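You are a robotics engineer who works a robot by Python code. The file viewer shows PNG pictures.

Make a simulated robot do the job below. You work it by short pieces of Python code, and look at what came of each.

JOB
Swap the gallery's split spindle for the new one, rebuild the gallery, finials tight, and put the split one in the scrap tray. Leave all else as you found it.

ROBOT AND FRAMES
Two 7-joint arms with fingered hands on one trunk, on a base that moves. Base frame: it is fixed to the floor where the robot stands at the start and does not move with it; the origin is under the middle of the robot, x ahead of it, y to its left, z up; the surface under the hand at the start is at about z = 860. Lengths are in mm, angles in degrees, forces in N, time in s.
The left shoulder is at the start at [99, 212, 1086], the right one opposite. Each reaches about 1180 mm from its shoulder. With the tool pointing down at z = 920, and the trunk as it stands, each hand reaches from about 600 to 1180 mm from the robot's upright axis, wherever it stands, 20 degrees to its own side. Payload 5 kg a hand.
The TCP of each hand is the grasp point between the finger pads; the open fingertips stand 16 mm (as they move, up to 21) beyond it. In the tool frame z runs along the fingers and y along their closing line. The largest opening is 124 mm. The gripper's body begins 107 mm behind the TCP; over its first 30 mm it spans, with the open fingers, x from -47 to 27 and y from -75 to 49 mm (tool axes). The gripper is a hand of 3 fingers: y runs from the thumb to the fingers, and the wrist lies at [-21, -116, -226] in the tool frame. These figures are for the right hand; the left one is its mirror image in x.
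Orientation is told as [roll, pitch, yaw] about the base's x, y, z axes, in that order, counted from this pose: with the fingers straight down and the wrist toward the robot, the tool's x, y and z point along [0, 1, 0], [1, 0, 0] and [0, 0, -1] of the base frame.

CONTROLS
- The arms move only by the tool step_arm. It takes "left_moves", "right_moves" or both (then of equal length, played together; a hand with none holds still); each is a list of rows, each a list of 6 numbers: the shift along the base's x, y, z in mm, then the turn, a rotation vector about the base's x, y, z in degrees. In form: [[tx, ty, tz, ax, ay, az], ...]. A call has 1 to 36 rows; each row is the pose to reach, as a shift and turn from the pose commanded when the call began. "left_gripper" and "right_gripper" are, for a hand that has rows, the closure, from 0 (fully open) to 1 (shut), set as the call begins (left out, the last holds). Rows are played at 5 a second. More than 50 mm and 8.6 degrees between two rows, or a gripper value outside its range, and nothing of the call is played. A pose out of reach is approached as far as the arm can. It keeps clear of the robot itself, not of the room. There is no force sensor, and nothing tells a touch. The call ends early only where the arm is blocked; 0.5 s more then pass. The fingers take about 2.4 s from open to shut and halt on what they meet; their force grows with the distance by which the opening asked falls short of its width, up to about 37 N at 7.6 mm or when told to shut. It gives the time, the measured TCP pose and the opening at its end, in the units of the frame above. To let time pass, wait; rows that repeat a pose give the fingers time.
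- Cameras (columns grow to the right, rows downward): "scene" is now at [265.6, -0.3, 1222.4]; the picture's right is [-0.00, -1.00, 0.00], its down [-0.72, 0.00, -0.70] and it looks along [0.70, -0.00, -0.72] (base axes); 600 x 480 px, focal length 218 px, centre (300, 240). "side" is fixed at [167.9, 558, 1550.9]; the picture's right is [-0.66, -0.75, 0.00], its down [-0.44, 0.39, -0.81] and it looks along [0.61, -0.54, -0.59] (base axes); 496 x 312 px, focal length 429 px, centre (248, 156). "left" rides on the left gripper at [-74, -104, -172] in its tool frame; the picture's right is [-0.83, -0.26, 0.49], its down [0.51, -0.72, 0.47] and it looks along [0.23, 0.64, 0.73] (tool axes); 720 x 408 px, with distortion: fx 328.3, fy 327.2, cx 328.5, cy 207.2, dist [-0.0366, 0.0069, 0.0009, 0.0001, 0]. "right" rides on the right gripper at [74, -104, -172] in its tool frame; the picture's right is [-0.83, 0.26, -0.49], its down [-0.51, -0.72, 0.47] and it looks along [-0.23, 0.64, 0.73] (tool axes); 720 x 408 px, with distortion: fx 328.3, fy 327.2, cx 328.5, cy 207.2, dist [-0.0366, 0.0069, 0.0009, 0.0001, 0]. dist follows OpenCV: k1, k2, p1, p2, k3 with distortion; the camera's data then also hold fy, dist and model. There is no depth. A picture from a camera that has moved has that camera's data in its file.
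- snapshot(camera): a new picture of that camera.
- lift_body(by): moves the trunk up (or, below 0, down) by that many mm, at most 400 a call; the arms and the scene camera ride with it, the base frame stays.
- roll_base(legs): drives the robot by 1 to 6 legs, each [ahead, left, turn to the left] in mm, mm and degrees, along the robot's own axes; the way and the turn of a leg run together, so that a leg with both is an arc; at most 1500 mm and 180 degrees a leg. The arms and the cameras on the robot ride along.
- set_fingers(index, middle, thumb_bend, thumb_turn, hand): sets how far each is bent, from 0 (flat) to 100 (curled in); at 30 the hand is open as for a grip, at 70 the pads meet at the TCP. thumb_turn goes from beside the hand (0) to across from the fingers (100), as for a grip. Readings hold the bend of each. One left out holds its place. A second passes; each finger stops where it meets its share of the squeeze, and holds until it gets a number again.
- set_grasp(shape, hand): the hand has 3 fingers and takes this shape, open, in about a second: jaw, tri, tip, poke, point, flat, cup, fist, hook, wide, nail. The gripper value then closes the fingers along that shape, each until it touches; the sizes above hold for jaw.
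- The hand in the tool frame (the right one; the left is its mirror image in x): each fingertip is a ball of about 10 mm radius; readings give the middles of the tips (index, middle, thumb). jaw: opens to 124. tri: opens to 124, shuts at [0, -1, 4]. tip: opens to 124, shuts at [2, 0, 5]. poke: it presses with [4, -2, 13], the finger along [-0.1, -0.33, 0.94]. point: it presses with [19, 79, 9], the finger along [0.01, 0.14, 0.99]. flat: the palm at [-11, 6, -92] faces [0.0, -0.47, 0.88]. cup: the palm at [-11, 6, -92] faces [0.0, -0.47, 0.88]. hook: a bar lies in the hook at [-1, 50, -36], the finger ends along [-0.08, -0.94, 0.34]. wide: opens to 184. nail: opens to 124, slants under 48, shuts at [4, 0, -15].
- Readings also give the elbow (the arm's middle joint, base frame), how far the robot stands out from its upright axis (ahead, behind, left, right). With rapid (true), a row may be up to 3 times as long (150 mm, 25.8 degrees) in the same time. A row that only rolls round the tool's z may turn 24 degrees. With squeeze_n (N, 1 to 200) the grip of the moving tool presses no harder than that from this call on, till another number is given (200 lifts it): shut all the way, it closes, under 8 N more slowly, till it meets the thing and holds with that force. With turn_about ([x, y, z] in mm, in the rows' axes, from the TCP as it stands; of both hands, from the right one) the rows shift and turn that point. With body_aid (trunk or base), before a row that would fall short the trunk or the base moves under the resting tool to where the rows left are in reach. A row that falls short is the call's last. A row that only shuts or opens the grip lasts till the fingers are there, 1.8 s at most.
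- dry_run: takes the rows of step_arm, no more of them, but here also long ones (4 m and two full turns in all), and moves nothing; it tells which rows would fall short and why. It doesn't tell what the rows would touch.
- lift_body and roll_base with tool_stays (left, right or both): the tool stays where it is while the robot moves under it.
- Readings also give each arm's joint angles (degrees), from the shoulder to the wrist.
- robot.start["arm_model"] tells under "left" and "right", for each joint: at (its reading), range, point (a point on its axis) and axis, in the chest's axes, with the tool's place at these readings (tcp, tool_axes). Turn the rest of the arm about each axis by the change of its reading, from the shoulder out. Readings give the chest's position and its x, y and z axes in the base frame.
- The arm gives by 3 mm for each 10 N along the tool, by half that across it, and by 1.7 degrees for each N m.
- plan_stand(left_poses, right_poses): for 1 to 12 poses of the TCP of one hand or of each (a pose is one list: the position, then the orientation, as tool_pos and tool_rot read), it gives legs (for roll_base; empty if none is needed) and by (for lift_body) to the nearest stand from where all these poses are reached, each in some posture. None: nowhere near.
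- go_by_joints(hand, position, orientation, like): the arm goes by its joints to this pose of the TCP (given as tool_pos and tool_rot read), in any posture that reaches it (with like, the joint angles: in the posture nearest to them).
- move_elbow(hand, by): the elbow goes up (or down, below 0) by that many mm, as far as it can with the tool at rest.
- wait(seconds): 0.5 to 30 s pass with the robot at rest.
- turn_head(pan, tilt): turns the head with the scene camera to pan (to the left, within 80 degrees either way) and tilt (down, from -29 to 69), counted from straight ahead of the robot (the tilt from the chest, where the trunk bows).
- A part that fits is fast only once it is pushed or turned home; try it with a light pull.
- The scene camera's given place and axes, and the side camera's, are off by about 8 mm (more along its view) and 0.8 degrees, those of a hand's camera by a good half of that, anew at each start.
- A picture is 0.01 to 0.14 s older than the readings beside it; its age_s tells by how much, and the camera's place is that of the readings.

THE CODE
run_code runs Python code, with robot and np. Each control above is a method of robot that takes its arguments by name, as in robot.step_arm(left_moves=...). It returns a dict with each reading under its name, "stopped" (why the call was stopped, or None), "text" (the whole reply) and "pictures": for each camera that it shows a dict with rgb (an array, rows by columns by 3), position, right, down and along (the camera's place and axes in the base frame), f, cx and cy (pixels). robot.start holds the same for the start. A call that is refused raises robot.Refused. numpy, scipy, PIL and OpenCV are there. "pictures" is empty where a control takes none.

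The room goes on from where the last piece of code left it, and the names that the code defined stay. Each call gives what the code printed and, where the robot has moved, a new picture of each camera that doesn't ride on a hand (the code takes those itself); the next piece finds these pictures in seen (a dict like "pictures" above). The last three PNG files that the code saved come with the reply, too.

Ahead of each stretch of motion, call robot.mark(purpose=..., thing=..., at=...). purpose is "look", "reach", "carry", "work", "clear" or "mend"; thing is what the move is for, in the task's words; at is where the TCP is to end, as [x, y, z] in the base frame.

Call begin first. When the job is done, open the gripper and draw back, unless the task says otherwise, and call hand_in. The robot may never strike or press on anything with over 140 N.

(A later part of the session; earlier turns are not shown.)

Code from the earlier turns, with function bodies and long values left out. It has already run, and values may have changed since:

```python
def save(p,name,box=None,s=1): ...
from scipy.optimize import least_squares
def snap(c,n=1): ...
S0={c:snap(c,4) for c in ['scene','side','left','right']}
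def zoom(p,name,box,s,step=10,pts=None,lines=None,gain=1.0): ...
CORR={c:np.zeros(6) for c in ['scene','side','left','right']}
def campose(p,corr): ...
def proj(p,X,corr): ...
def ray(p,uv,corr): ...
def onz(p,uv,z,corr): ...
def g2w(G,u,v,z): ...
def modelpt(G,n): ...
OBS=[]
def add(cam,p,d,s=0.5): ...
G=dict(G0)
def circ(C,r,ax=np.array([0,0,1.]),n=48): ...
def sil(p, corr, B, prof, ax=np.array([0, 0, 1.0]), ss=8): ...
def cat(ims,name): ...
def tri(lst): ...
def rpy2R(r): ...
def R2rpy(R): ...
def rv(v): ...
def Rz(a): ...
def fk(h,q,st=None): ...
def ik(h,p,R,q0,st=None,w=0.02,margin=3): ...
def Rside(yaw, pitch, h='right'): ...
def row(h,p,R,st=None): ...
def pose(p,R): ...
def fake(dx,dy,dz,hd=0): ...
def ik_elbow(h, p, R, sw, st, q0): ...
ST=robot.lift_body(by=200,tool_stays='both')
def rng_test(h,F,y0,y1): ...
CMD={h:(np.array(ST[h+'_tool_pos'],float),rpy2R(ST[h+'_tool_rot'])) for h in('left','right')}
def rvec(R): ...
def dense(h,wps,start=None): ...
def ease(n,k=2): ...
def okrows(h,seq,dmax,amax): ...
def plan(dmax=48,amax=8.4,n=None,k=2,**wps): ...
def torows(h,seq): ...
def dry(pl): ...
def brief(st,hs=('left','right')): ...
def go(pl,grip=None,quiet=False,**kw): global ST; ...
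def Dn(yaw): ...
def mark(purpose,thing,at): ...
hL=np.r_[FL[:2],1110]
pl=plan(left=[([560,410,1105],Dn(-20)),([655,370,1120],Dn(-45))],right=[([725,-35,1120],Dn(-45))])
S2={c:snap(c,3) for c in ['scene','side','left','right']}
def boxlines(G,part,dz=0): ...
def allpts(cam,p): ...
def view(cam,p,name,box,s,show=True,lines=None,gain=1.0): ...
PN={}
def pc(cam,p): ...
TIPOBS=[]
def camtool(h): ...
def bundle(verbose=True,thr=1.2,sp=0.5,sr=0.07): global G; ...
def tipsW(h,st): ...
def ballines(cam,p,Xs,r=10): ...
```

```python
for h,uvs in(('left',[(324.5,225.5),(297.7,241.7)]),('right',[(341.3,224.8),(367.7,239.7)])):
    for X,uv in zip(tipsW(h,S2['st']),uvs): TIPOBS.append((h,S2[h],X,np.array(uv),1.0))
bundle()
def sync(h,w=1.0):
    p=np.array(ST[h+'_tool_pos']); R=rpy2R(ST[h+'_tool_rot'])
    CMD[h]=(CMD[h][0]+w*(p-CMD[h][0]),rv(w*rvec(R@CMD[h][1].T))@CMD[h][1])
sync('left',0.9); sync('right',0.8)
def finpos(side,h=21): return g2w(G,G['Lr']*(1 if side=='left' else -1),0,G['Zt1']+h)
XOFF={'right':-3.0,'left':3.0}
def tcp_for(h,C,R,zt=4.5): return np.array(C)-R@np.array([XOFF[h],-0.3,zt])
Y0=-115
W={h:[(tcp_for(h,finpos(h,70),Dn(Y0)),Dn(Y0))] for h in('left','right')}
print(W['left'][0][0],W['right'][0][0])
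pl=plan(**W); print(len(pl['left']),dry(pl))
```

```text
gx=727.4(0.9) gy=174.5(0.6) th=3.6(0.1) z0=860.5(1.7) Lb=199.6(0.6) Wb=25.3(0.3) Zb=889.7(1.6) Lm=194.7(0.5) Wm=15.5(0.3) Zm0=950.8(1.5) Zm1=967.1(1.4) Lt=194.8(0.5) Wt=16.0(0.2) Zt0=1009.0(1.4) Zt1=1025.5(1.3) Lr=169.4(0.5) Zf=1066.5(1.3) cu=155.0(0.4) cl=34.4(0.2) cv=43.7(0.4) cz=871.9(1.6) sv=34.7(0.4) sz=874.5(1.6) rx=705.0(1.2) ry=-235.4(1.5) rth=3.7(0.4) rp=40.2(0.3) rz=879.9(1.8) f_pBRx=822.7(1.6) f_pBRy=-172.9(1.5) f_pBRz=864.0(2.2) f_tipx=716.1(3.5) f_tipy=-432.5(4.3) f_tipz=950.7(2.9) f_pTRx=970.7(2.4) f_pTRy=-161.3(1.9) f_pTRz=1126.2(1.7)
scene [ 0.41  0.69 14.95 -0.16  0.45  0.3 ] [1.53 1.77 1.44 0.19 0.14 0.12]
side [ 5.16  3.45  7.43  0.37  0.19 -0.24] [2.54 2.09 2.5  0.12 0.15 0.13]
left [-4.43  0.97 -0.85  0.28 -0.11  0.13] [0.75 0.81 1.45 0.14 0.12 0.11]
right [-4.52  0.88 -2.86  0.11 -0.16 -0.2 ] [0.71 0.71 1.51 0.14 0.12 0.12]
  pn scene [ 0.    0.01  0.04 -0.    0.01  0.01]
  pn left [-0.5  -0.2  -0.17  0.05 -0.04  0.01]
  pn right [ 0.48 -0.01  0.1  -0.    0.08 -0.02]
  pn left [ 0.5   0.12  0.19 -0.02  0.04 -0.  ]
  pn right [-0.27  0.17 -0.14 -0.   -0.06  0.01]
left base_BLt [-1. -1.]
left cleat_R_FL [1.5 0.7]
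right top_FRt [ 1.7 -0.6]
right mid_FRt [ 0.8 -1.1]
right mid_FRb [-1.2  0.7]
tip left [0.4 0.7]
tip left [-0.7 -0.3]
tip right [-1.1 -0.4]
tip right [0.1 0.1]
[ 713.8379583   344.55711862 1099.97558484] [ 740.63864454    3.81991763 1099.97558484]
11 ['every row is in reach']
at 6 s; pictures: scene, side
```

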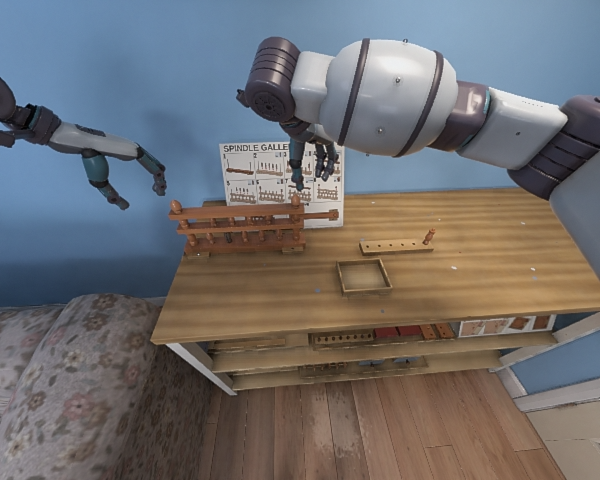

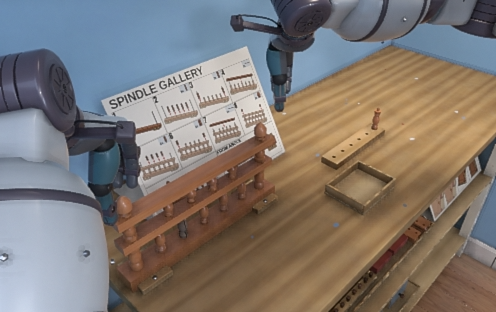

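```python
W={h:[(tcp_for(h,finpos(h,66),Dn(Y0+8)),Dn(Y0+8)),(tcp_for(h,finpos(h,21),Dn(Y0)),Dn(Y0))] for h in('left','right')}
mark('reach','finials',W['left'][-1][0])
pl=plan(**W); print(len(pl['left']),dry(pl))
go(pl)
S3={c:snap(c,3) for c in ['scene','side','left','right']}; S3['st']=ST
FIN=[(0,10),(4,10),(6,7.5),(8,8),(10,11.5),(15,13.7),(20,14.3),(25,13.7),(33,9),(41,1.5)]
for h,n in(('left','a.png'),('right','b.png')):
    save(S3[h],n,None,2)
```

```text
11 ['every row is in reach']
left t 9.3 pos [ 712.5  344.8 1049.3] rot [0.2, 0.1, -114.8] err [-1.3  0.2 -1.7] [ 0.01 -0.22  0.2 ] open 58.9 elbow [368.9, 560.2, 1160.0] q [87, 49, -48, 79, 107, -106, -84] tips [[-8.6, 40.7, 5.0], [16.1, 39.9, 4.5], [0.5, -39.8, 4.4]]
right t 9.3 pos [ 741.7    5.7 1050.1] rot [0.4, 0.0, -115.2] err [ 1.1  1.9 -0.9] [-0.17 -0.36 -0.2 ] open 58.8 elbow [516.3, -210.9, 1429.7] q [133, 4, -124, 73, 116, -104, 172] tips [[8.4, 38.8, 4.8], [-15.1, 40.4, 4.4], [-0.2, -39.8, 3.0]]
at 9 s; pictures: scene, side, a.png, b.png
```

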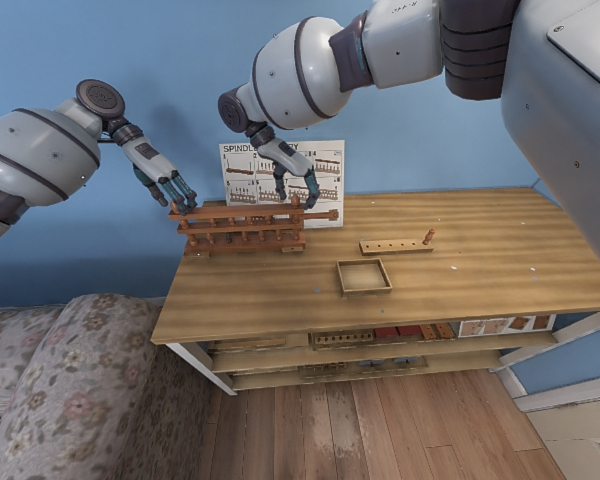

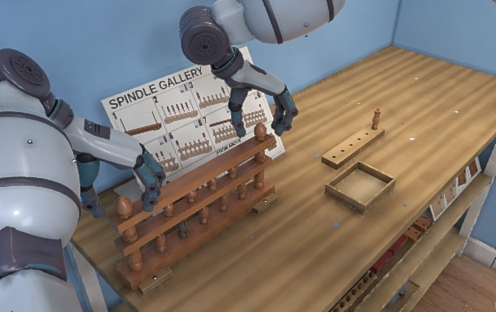

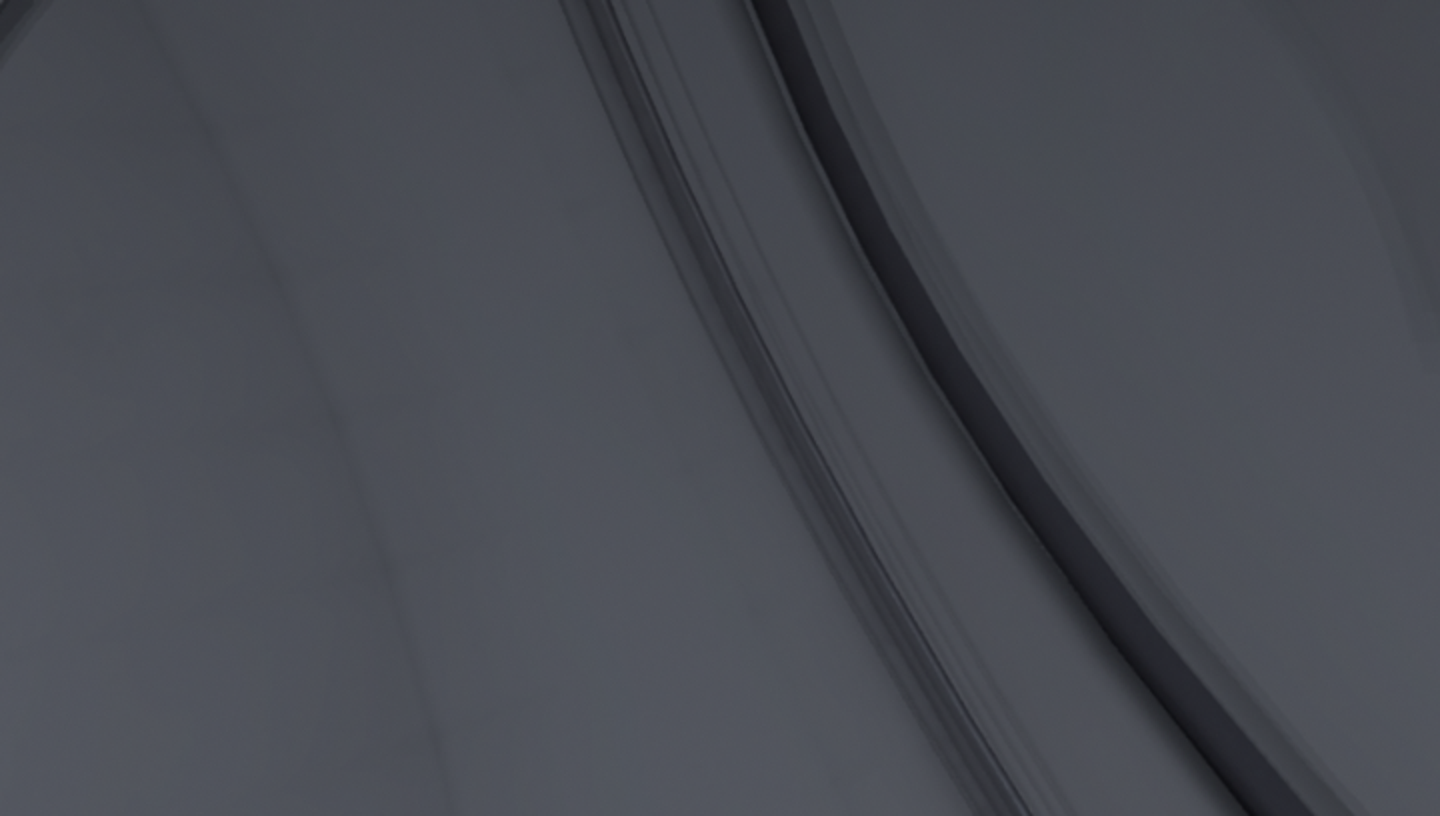

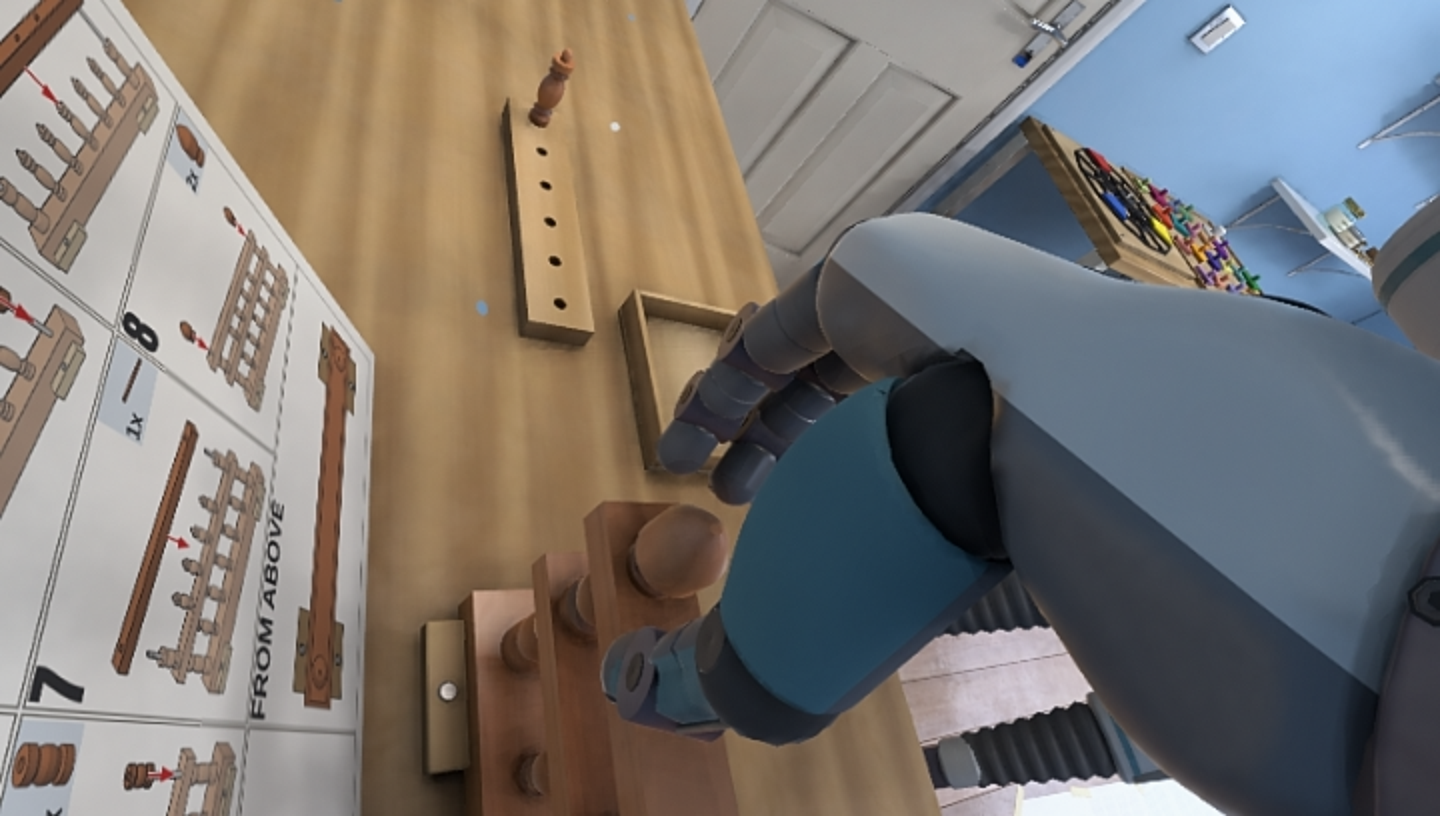

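```python
view('right',S3['right'],'a.png',(200,235,380,408),7,lines=[sil(S3['right'],CORR['right'],finpos('right',0),FIN)])
view('right',S3['right'],'b.png',(160,0,340,190),6)
view('side',S2['side'],'c.png',(100,170,290,305),7)
```

```text
a.png right {'top_FRt': (342.1, 252.4), 'top_FRb': (331.5, 260.0), 'top_BRt': (304.7, 251.2), 'top_BRb': (295.3, 259.3), 'mid_FRt': (308.1, 276.6), 'mid_FRb': (300.5, 282.2), 'mid_BRt': (275.6, 276.9), 'mid_BRb': (268.9, 282.7), 'base_FRt': (284.4, 294.6), 'base_FRb': (274.7, 301.6), 'base_BRt': (238.5, 296.3), 'base_BRb': (230.9, 303.6), 'fin_R': (362.3, 265.4), 'screw_R': (291.6, 338.9), 'cleat_R_FL': (302.2, 372.5), 'cleat_R_FR': (294.2, 307.1), 'cleat_R_BL': (286.2, 375.3), 'cleat_R_BR': (279.2, 308.0)}
b.png right {'h_1': (281.1, 152.3), 'h_2': (278.4, 131.0), 'h_3': (275.9, 111.3), 'h_4': (273.6, 93.1), 'h_5': (271.5, 76.1), 'h_6': (269.5, 60.3), 'sp_red': (277.3, 35.3), 'sp_bw': (308.1, 63.6), 'f_pBR': (188.0, 178.3), 'f_tip': (286.6, 26.4), 'sp_lb': (242.2, 154.6)}
c.png side {'top_FLt': (118.6, 225.8), 'top_FLb': (120.2, 232.7), 'top_BLt': (108.7, 216.4), 'top_BLb': (110.4, 223.3), 'mid_FLt': (124.1, 249.3), 'mid_FLb': (125.6, 255.6), 'mid_BLt': (114.8, 240.1), 'mid_BLb': (116.3, 246.3), 'base_FLt': (131.5, 282.2), 'base_FLb': (133.8, 292.2), 'base_FRt': (275.3, 185.3), 'base_FRb': (274.8, 194.6), 'base_BLt': (116.9, 267.0), 'base_BLb': (119.5, 276.8), 'base_BRt': (260.0, 176.0), 'base_BRb': (259.7, 185.2), 'fin_L': (122.6, 196.0), 'screw_L': (155.5, 276.7), 'screw_R': (265.3, 200.8), 'cleat_L_FL': (143.1, 290.9), 'cleat_L_FR': (172.9, 270.1), 'cleat_L_BL': (137.6, 285.1), 'cleat_L_BR': (167.2, 264.8), 'cleat_R_FL': (257.8, 210.6), 'cleat_R_FR': (277.9, 196.5), 'cleat_R_BL': (252.1, 206.7), 'cleat_R_BR': (272.1, 193.0), 'sp_A':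 (252.4, 236.5)}
at 9 s; pictures: a.png, b.png, c.png
```

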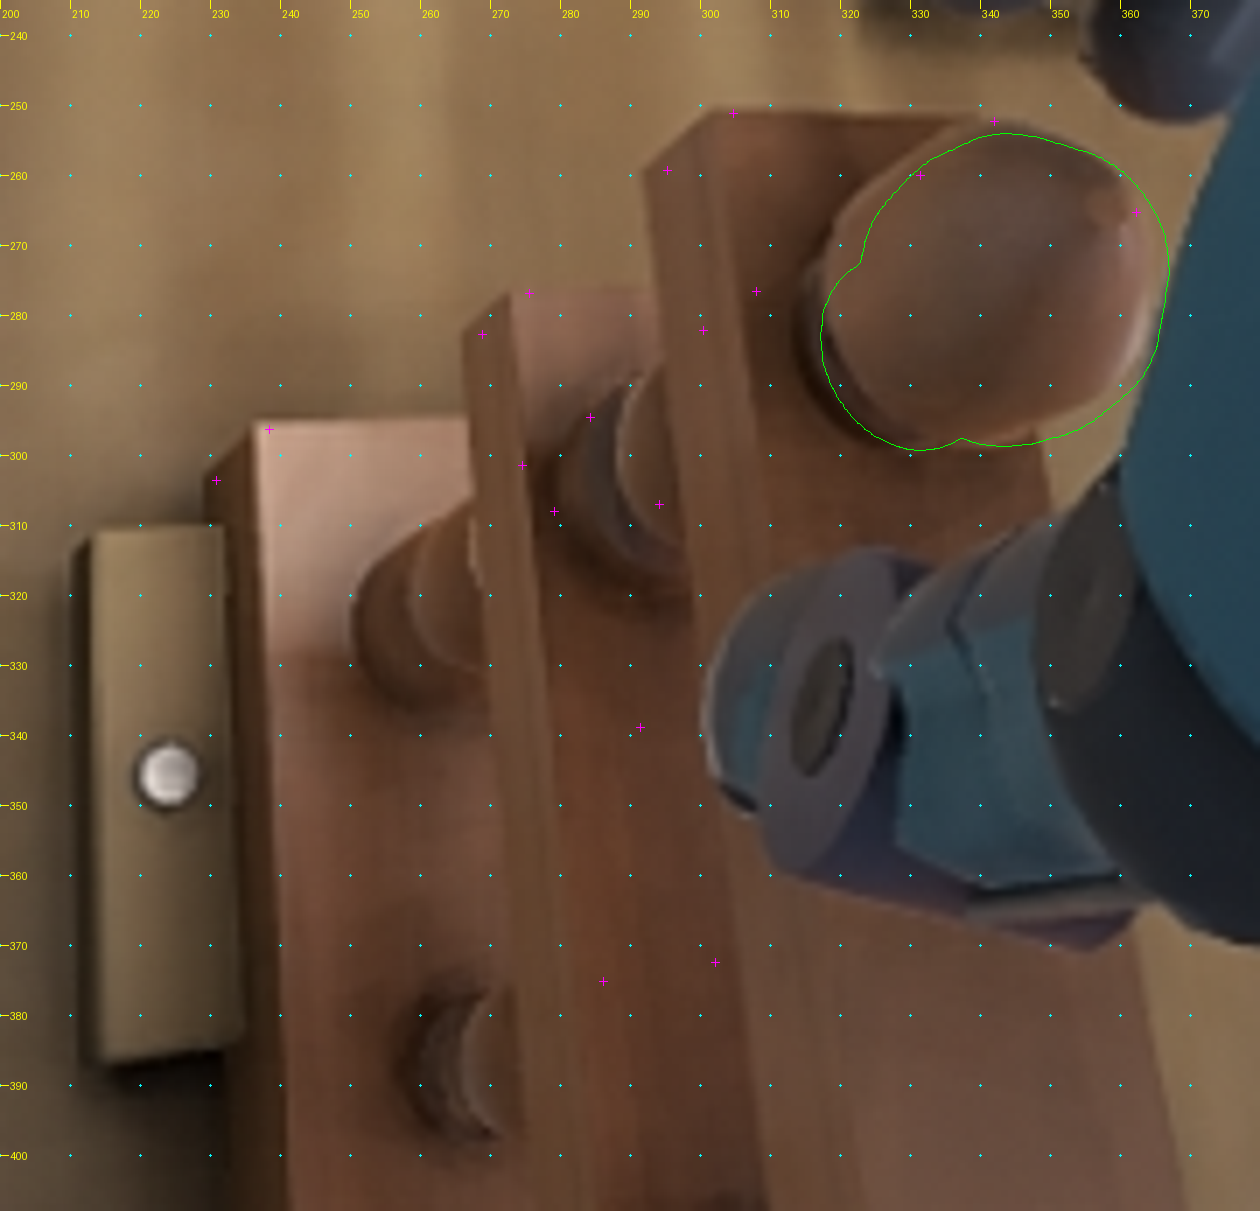

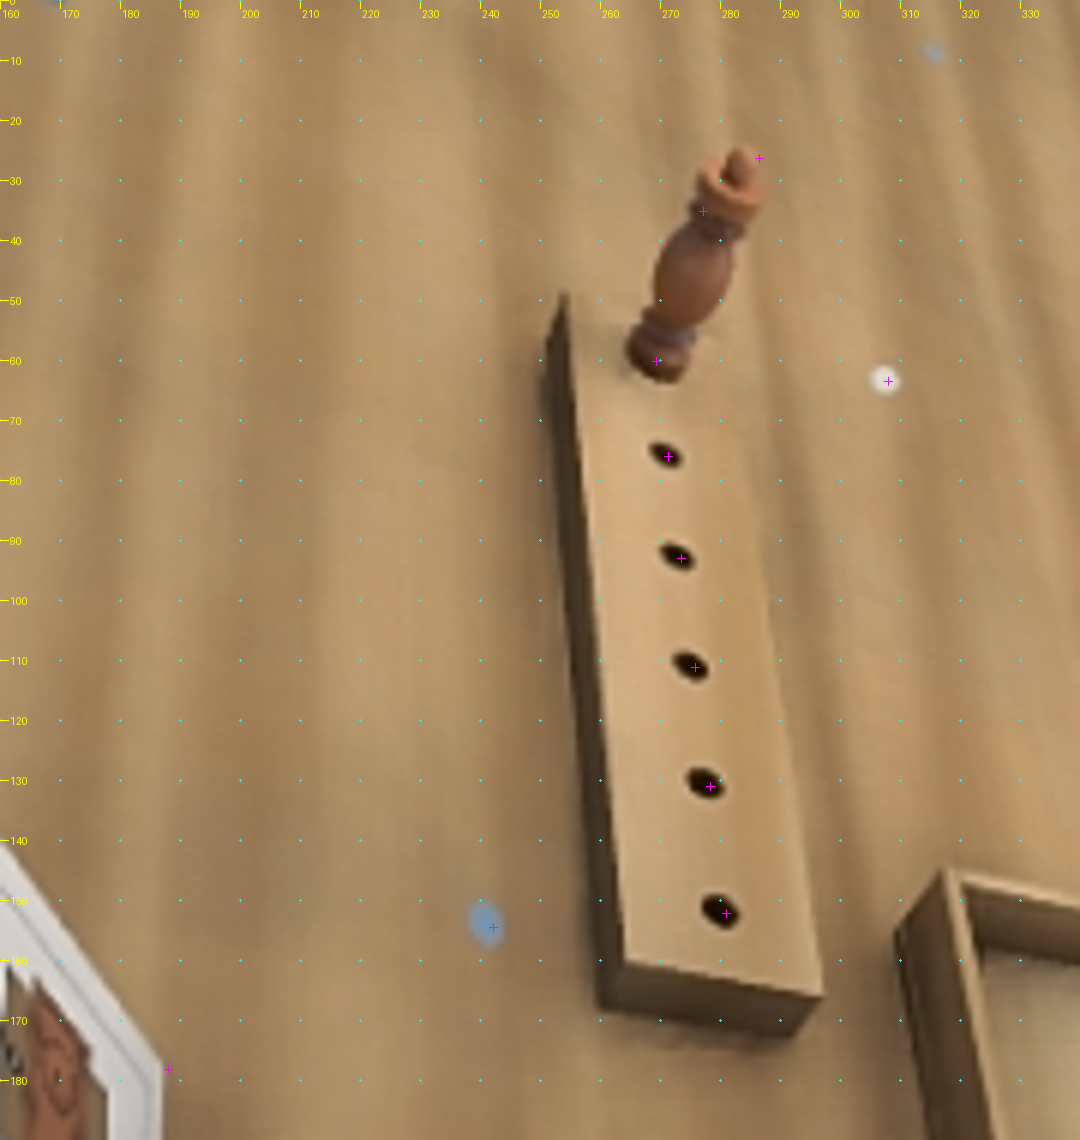

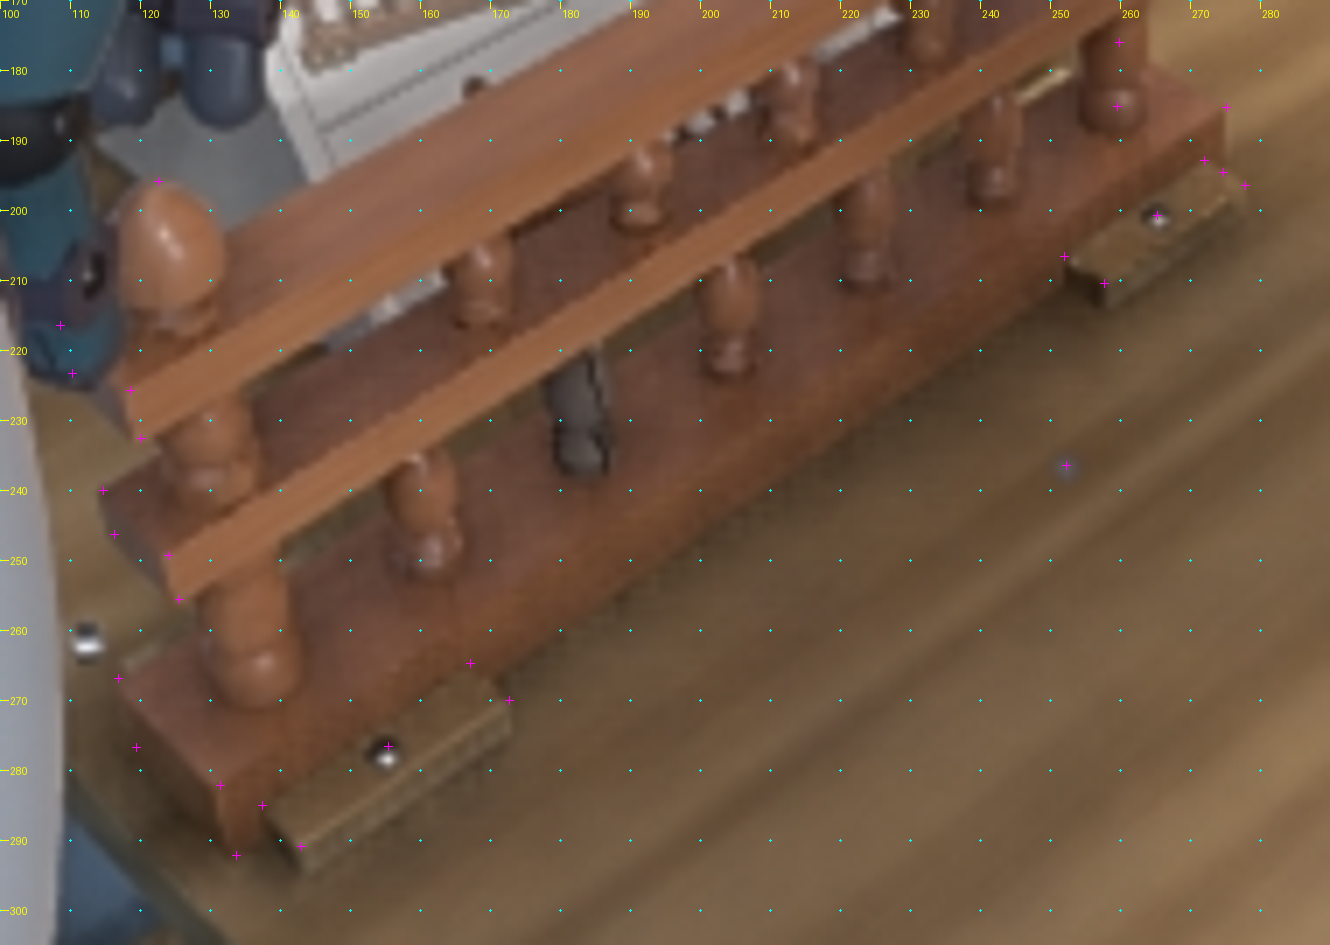

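```python
_mp=modelpt
def modelpt(G,n):
    k=n.split('_')
    if k[0]=='bscrew': return g2w(G,G['cu']*(1 if k[1]=='L' else -1),G['sv'],G['sz'])
    if k[0]=='bcleat':
        c=k[2]; return g2w(G,G['cu']*(1 if k[1]=='L' else -1)+G['cl']*(1 if c[1]=='L' else -1),G['cv'] if c[0]=='B' else G['Wb'],G['cz'])
    return _mp(G,n)
add('right',S3['right'],dict(top_BRt=(301.5,250.4),top_BRb=(291.6,259.2),mid_BRt=(273,276.5),mid_BRb=(266,282.5),base_BRt=(236.2,295.2),base_BRb=(228.7,302.5),bscrew_R=(223.8,345.8),bcleat_R_BR=(213.2,310.8),bcleat_R_BL=(214.3,386.7),
   h_1=(280,151.8),h_2=(277.5,130.5),h_3=(275.1,111),h_4=(272.9,92.7),h_5=(271,75.8),sp_bw=(307.6,63.3),sp_lb=(241,153.8),f_pBR=(187,177.5),f_tip=(283.7,25.2)),0.6)
add('side',S2['side'],dict(top_FLb=(119.7,232.8),mid_FLt=(124,249.3),mid_FLb=(125.4,256.2),mid_BLt=(114.3,240),base_BLt=(116.7,267),base_FLb=(133.7,292.3),screw_L=(155.1,277.3),cleat_L_FL=(143,291),cleat_L_FR=(172.9,270),base_FRt=(275,185.2)),0.5)
bundle()
for h in('left','right'):
    R=rpy2R(ST[h+'_tool_rot']); print(h,finpos(h).round(1),'in tool',((finpos(h)-ST[h+'_tool_pos'])@R).round(1))
cat([view('right',S3['right'],None,(290,235,380,320),8,show=False,lines=[sil(S3['right'],pc('right',S3['right']),finpos('right',0),FIN)]),
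 view('left',S2['left'],None,(300,230,360,290),10,show=False,lines=[sil(S2['left'],pc('left',S2['left']),finpos('left',0),FIN)])],'a.png')
```

```text
gx=728.5(0.6) gy=173.9(0.5) th=3.6(0.1) z0=858.8(1.2) Lb=200.2(0.4) Wb=25.4(0.2) Zb=887.9(1.1) Lm=195.2(0.4) Wm=15.6(0.3) Zm0=949.0(1.1) Zm1=965.6(1.0) Lt=195.2(0.4) Wt=16.0(0.2) Zt0=1007.3(1.0) Zt1=1024.0(0.9) Lr=169.8(0.4) Zf=1065.0(0.9) cu=155.3(0.3) cl=34.6(0.2) cv=44.0(0.3) cz=870.2(1.1) sv=35.0(0.4) sz=872.6(1.2) rx=705.4(0.8) ry=-236.5(1.0) rth=3.5(0.3) rp=40.1(0.2) rz=878.5(1.2) f_pBRx=823.0(0.9) f_pBRy=-173.8(1.0) f_pBRz=862.9(1.5) f_tipx=718.8(1.3) f_tipy=-436.6(1.8) f_tipz=947.3(1.4) f_pTRx=971.6(2.2) f_pTRy=-162.4(1.7) f_pTRz=1124.7(1.5)
scene [ 1.3   1.51 15.86 -0.16  0.44  0.33] [1.39 1.63 1.26 0.17 0.13 0.11]
side [ 4.68  3.52  8.16  0.34  0.23 -0.23] [2.34 1.91 1.98 0.11 0.13 0.11]
left [-4.56  1.1   0.04  0.28 -0.08  0.17] [0.73 0.79 1.3  0.14 0.11 0.11]
right [-4.08  0.77 -1.24  0.05 -0.2  -0.21] [0.63 0.54 1.02 0.1  0.11 0.1 ]
  pn scene [ 0.01  0.01  0.04 -0.    0.01  0.01]
  pn left [-0.37 -0.19 -0.16  0.05 -0.03  0.01]
  pn right [ 0.59  0.21  0.1  -0.03  0.09 -0.  ]
  pn left [ 0.4   0.15  0.19 -0.03  0.04 -0.  ]
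  pn right [-0.55 -0.12 -0.1   0.02 -0.07  0.03]
  pn right [ 0.27  0.05 -0.03  0.01  0.   -0.04]
left base_BLt [-1.1 -1. ]
left cleat_R_FL [1.5 0.7]
right top_FRt [ 1.7 -0.5]
right mid_FRt [ 0.8 -1.1]
right mid_FRb [-1.2  0.8]
right cleat_R_BR [ 0.9 -0.8]
tip left [0.4 0.5]
tip left [-0.8 -0.3]
tip right [-1.4 -0.5]
tip right [-0.   0.1]
left [ 717.9  343.4 1045. ] in tool [ 5.5 -0.9  4.3]
right [ 739.     4.5 1045. ] in tool [-2.   2.3  5.1]
at 9 s; pictures: a.png
```

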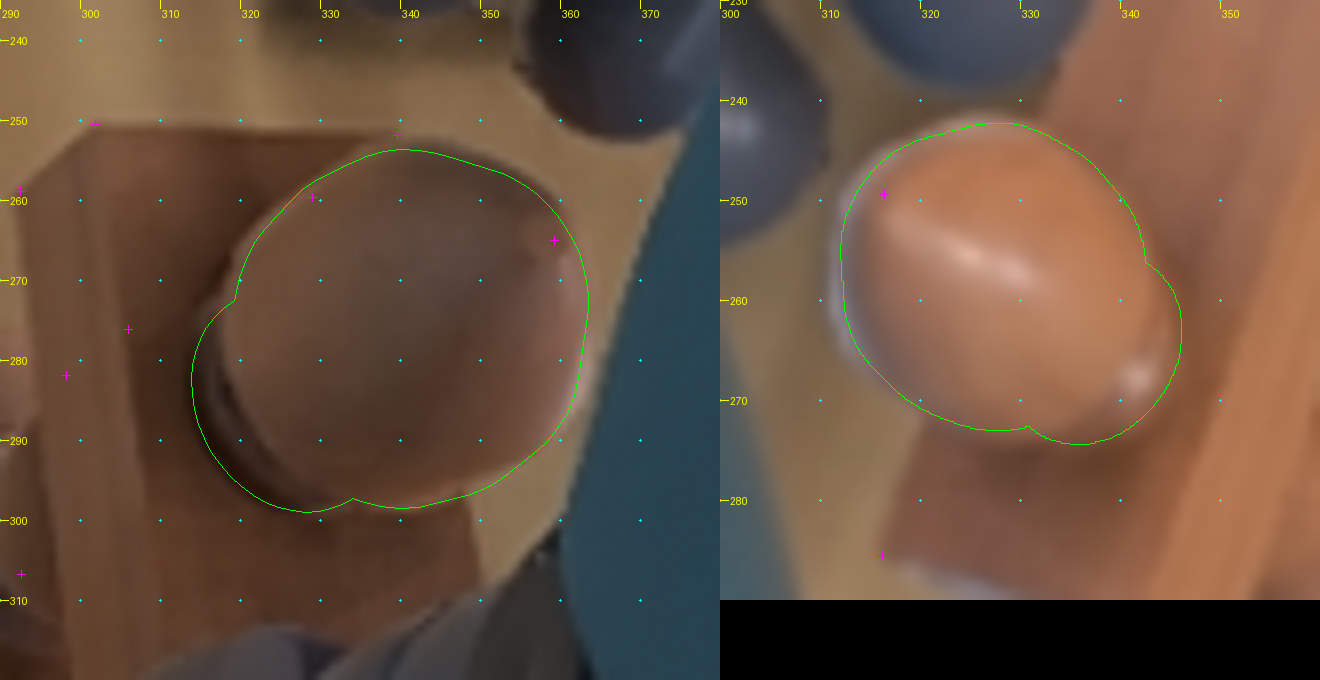

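```python
sync('left',0.5); sync('right',0.5)
FIN=[(0,10),(4,10),(6,7.5),(8,8),(10,12),(15,14.4),(20,15),(25,14.2),(33,9.3),(41,1.5)]
XOFF={'right':-3.5,'left':3.5}
HG=20
mark('reach','finials',tcp_for('left',finpos('left',HG),Dn(Y0)))
pl={h:[(tcp_for(h,finpos(h,HG),Dn(Y0)),Dn(Y0))]*3 for h in('left','right')}
go(pl,grip=dict(left=1,right=1))
def circ3(h,st):
    T=np.array(st[h+'_fingertips'])[:,:2]; A=2*(T[1:]-T[0]); b=(T[1:]**2).sum(1)-(T[0]**2).sum(); c=np.linalg.solve(A,b); r=np.linalg.norm(T[0]-c)
    w=np.array(st[h+'_tool_pos'])+rpy2R(st[h+'_tool_rot'])@np.r_[c,np.array(st[h+'_fingertips'])[:,2].mean()]
    return c.round(1),round(r,1),w.round(1)
for h in('left','right'): print(h,circ3(h,ST),ST[h+'_bend'])
S4={c:snap(c,2) for c in ['right']}; S4['st']=ST
zoom(S4['right'],'a.png',(270,190,420,380),6)
```

```text
left t 11.1 pos [ 714.8  343.5 1047.8] rot [0.2, 0.1, -114.8] err [ 0.2 -1.1 -0.7] [ 0.01 -0.22  0.2 ] open 20.3 elbow [368.9, 556.6, 1160.9] q [87, 49, -48, 79, 107, -106, -84] tips [[-7.1, 19.0, 4.4], [15.2, 19.1, 5.1], [0.3, -22.3, 3.5]]
right t 11.1 pos [ 741.8    2.6 1049.2] rot [0.3, -0.1, -114.7] err [-0.3 -0.1  0.7] [-0.22 -0.23  0.3 ] open 22.9 elbow [516.9, -213.6, 1425.8] q [133, 4, -124, 73, 115, -104, 172] tips [[7.5, 18.6, 5.3], [-15.4, 18.8, 5.2], [0.8, -24.2, 3.7]]
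left (array([ 4.1, -0.3]), np.float64(22.3), array([ 718.7,  342. , 1043.5])) [64.0, 64.0, 63.0, 100.0]
right (array([-4.1, -1.5]), np.float64(23.2), array([ 738.7,    5.7, 1044.4])) [64.0, 64.0, 62.0, 100.0]
at 11 s; pictures: scene, side, a.png
```

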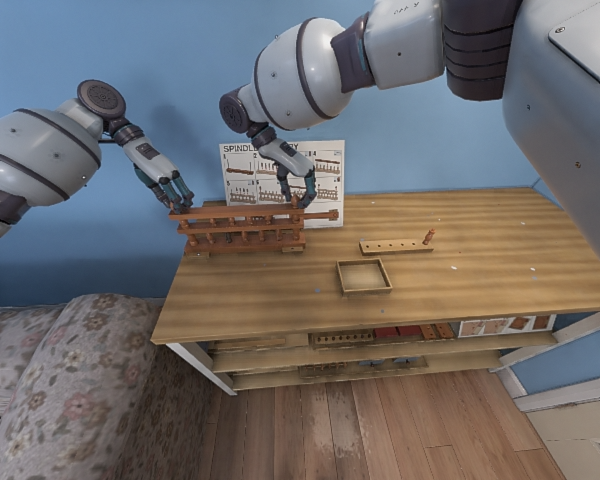

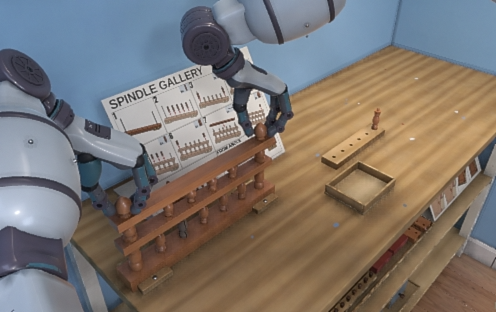

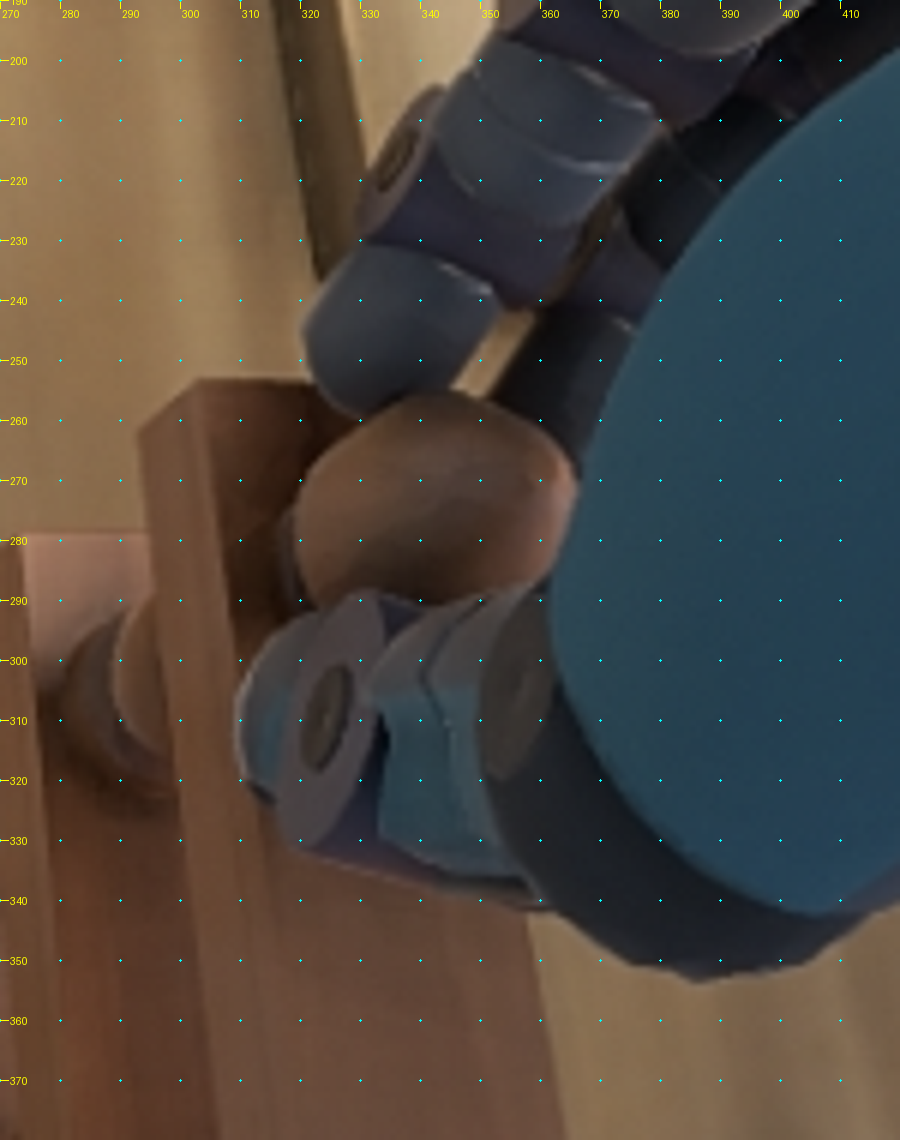

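```python
AX={'left':np.array([718.2,343.0]),'right':np.array([738.9,4.9])}
OFFT={h:(np.r_[AX[h],0]-np.r_[CMD[h][0][:2],0])@CMD[h][1] for h in AX}; print(OFFT)
def stroke(hs,y0,y1,dz=0,amax=8.4,off=None):
    n=1
    while True:
        u=ease(n)
        if np.max(np.abs(np.diff(np.r_[0,u])))*abs(y1-y0)<=amax: break
        n+=1
    pl={}
    for h in hs:
        z0=CMD[h][0][2]; o=np.array([XOFF[h],-0.5,0]); d=dz[h] if isinstance(dz,dict) else dz
        pl[h]=[(np.r_[AX[h],z0+d*t]-Dn(y0+(y1-y0)*t)@o,Dn(y0+(y1-y0)*t)) for t in u]
    return pl
XOFF={'right':-3.8,'left':3.8}
pl=stroke(['left','right'],-115,115,1.3); print(len(pl['left']),dry(pl))
mark('work','finials',pl['left'][-1][0])
go(pl)
for h in('left','right'): print(h,circ3(h,ST),ST[h+'_bend'])
S5={c:snap(c,2) for c in ['left','right','side','scene']}; S5['st']=ST
save(S5['left'],'a.png',None,2); save(S5['right'],'b.png',None,2)
```

```text
{'left': array([ 3.91845494, -0.10531364,  0.        ]), 'right': array([-3.77389063, -0.63916059,  0.        ])}
30 ['left hand would fall short: row 23, 24, 25, 26, 27, 28, 29, 30 (row 23: joint 6, 7 at its end (1 is at the shoulder); short by 1.0 mm and 84.0 degrees; another posture of the arm reaches the last pose; with body_aid the robot looks for a place from which the rows are in reach)', 'right hand would fall short: row 23, 24, 25, 26, 27, 28, 29, 30 (row 23: joint 3, 7 at its end (1 is at the shoulder); short by 1.0 mm and 163.0 degrees; another posture of the arm reaches the last pose; with body_aid the robot looks for a place from which the rows are in reach)']
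left t 17.6 pos [ 722.5  343.7 1049.5] rot [-0.2, -0.2, 115.1] err [ 1.1 -1.4 -0.3] [ 0.27 -0.1   0.1 ] open 14.5 elbow [424.8, 519.9, 1347.0] q [124, 44, -108, 92, 85, -115, 159] tips [[-11.5, 11.6, 4.7], [16.0, 17.9, 4.9], [2.2, -18.8, 3.3]]
right t 17.6 pos [7.3430e+02 8.0000e-01 1.0504e+03] rot [-0.1, -0.3, 115.0] err [-0.9 -2.9  0.6] [ 0.31  0.04 -0.  ] open 16.6 elbow [494.8, -413.7, 1299.1] q [116, 29, -96, 80, 128, -72, -71] tips [[7.9, 16.9, 4.6], [-15.3, 18.0, 5.1], [1.5, -19.8, 2.9]]
left (array([5.4, 0.9]), np.float64(20.0), array([ 717.2,  342.3, 1045.2])) [70.0, 65.0, 63.0, 100.0]
right (array([-4.5,  0.2]), np.float64(20.8), array([ 738.3,    2.9, 1046.2])) [67.0, 65.0, 63.0, 100.0]
at 18 s; pictures: scene, side, a.png, b.png
```

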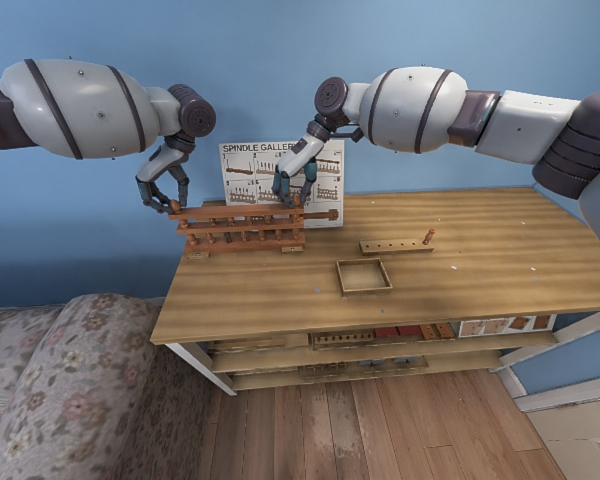

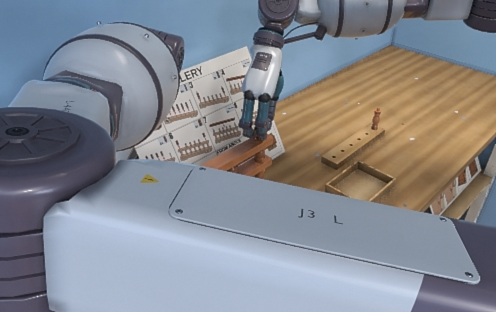

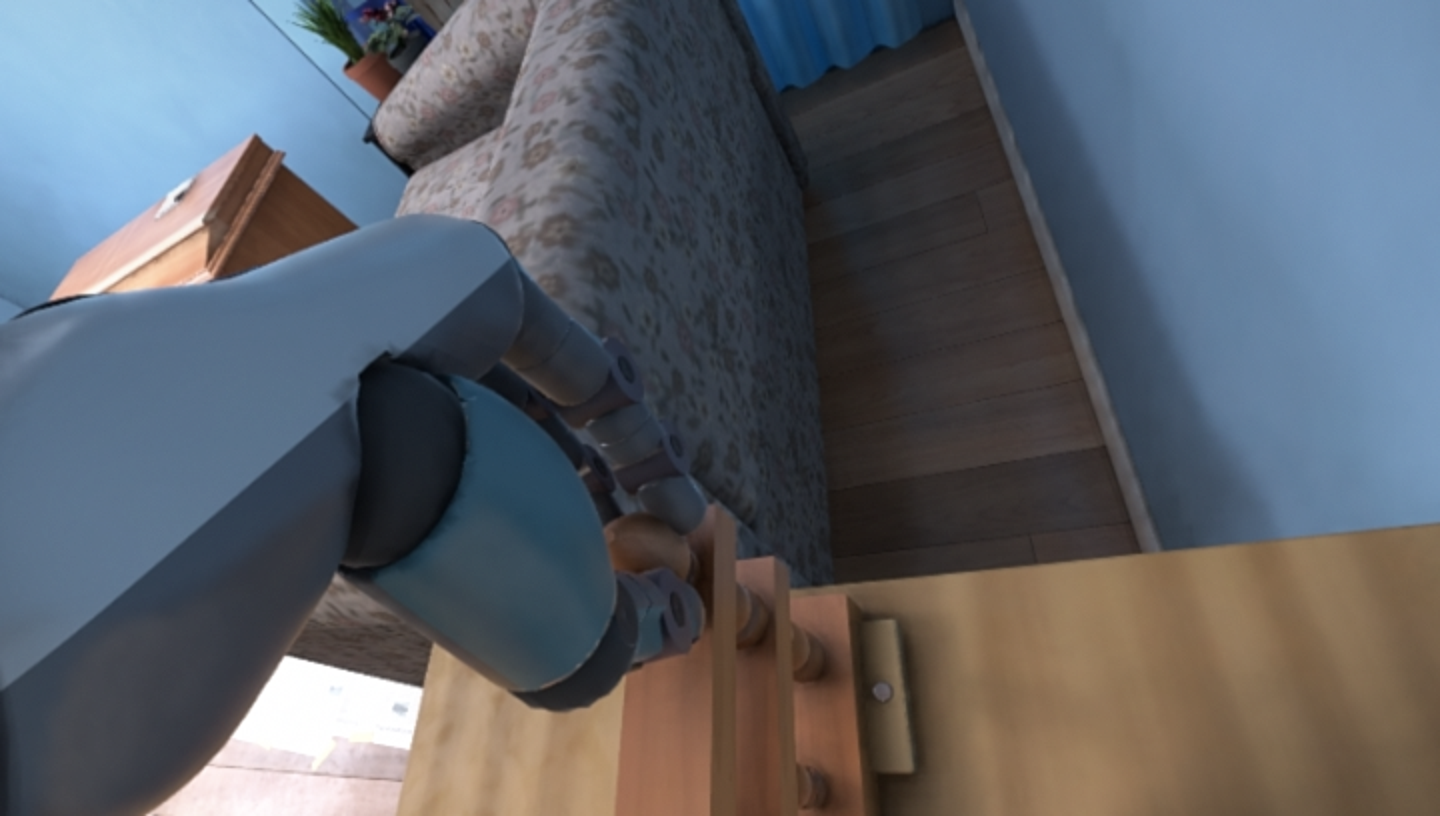

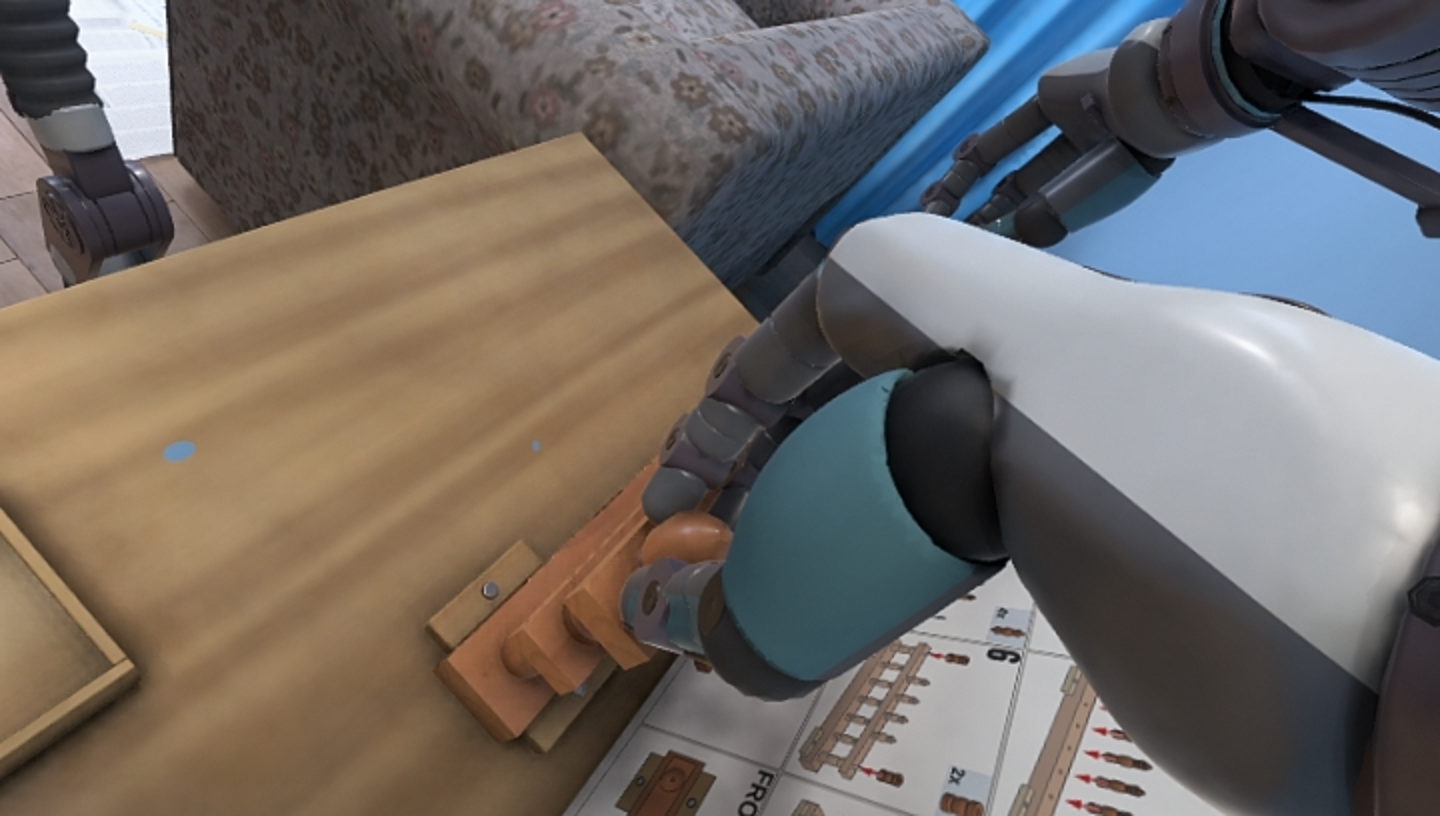

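```python
def torows(h,seq):
    p0,R_=CMD[h]; out=[]; prev=np.zeros(3)
    for p,R in seq:
        v=rvec(R@R_.T); a=np.linalg.norm(v)
        if a>1e-6:
            cands=[v/a*(a+360*k) for k in(-2,-1,0,1)]; v=min(cands,key=lambda c:np.linalg.norm(c-prev))
        prev=v; out.append([float(x) for x in np.r_[p-p0,v]])
    return out
view('left',S5['left'],'a.png',(290,235,470,408),7,lines=[sil(S5['left'],CORR['left'],finpos('left',0),FIN)],gain=1.4)
view('right',S5['right'],'b.png',(205,215,385,388),7,lines=[sil(S5['right'],CORR['right'],finpos('right',0),FIN)],gain=1.2)
cat([zoom(S5['scene'],None,(150,180,200,235),12),zoom(S5['scene'],None,(270,175,320,230),12)],'c.png')
```

```text
a.png left {'top_FLt': (324.3, 256.2), 'top_FLb': (334.9, 263.9), 'top_BLt': (363.3, 249.7), 'top_BLb': (372.5, 258.2), 'mid_FLt': (357.9, 280.5), 'mid_FLb': (365.7, 286.1), 'mid_BLt': (391.6, 276.3), 'mid_BLb': (398.3, 282.3), 'base_FLt': (380.5, 299.4), 'base_FLb': (390.1, 306.2), 'base_BLt': (427.5, 294.9), 'base_BLb': (434.8, 302.5), 'fin_L': (310.2, 266.6), 'screw_L': (378.2, 346.0), 'cleat_L_FL': (371.1, 314.1), 'cleat_L_FR': (371.4, 382.3), 'cleat_L_BL': (386.8, 313.0), 'cleat_L_BR': (388.7, 382.8)}
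b.png right {'top_FRt': (292.4, 295.3), 'top_FRb': (282.4, 302.0), 'top_BRt': (325.9, 331.8), 'top_BRb': (314.0, 336.5), 'mid_FRt': (262.0, 316.1), 'mid_FRb': (255.0, 320.7), 'mid_BRt': (289.0, 345.7), 'mid_BRb': (280.8, 349.0), 'base_FRt': (223.3, 330.7), 'base_FRb': (216.0, 336.2), 'base_BRt': (259.4, 370.4), 'base_BRb': (249.6, 373.4), 'fin_R': (364.2, 268.5), 'screw_R': (245.4, 296.2), 'cleat_R_FL': (261.1, 271.1), 'cleat_R_FR': (214.2, 312.9), 'cleat_R_BL': (272.0, 283.1), 'cleat_R_BR': (226.6, 326.6), 'sp_A': (268.4, 223.4)}
at 18 s; pictures: a.png, b.png, c.png
```

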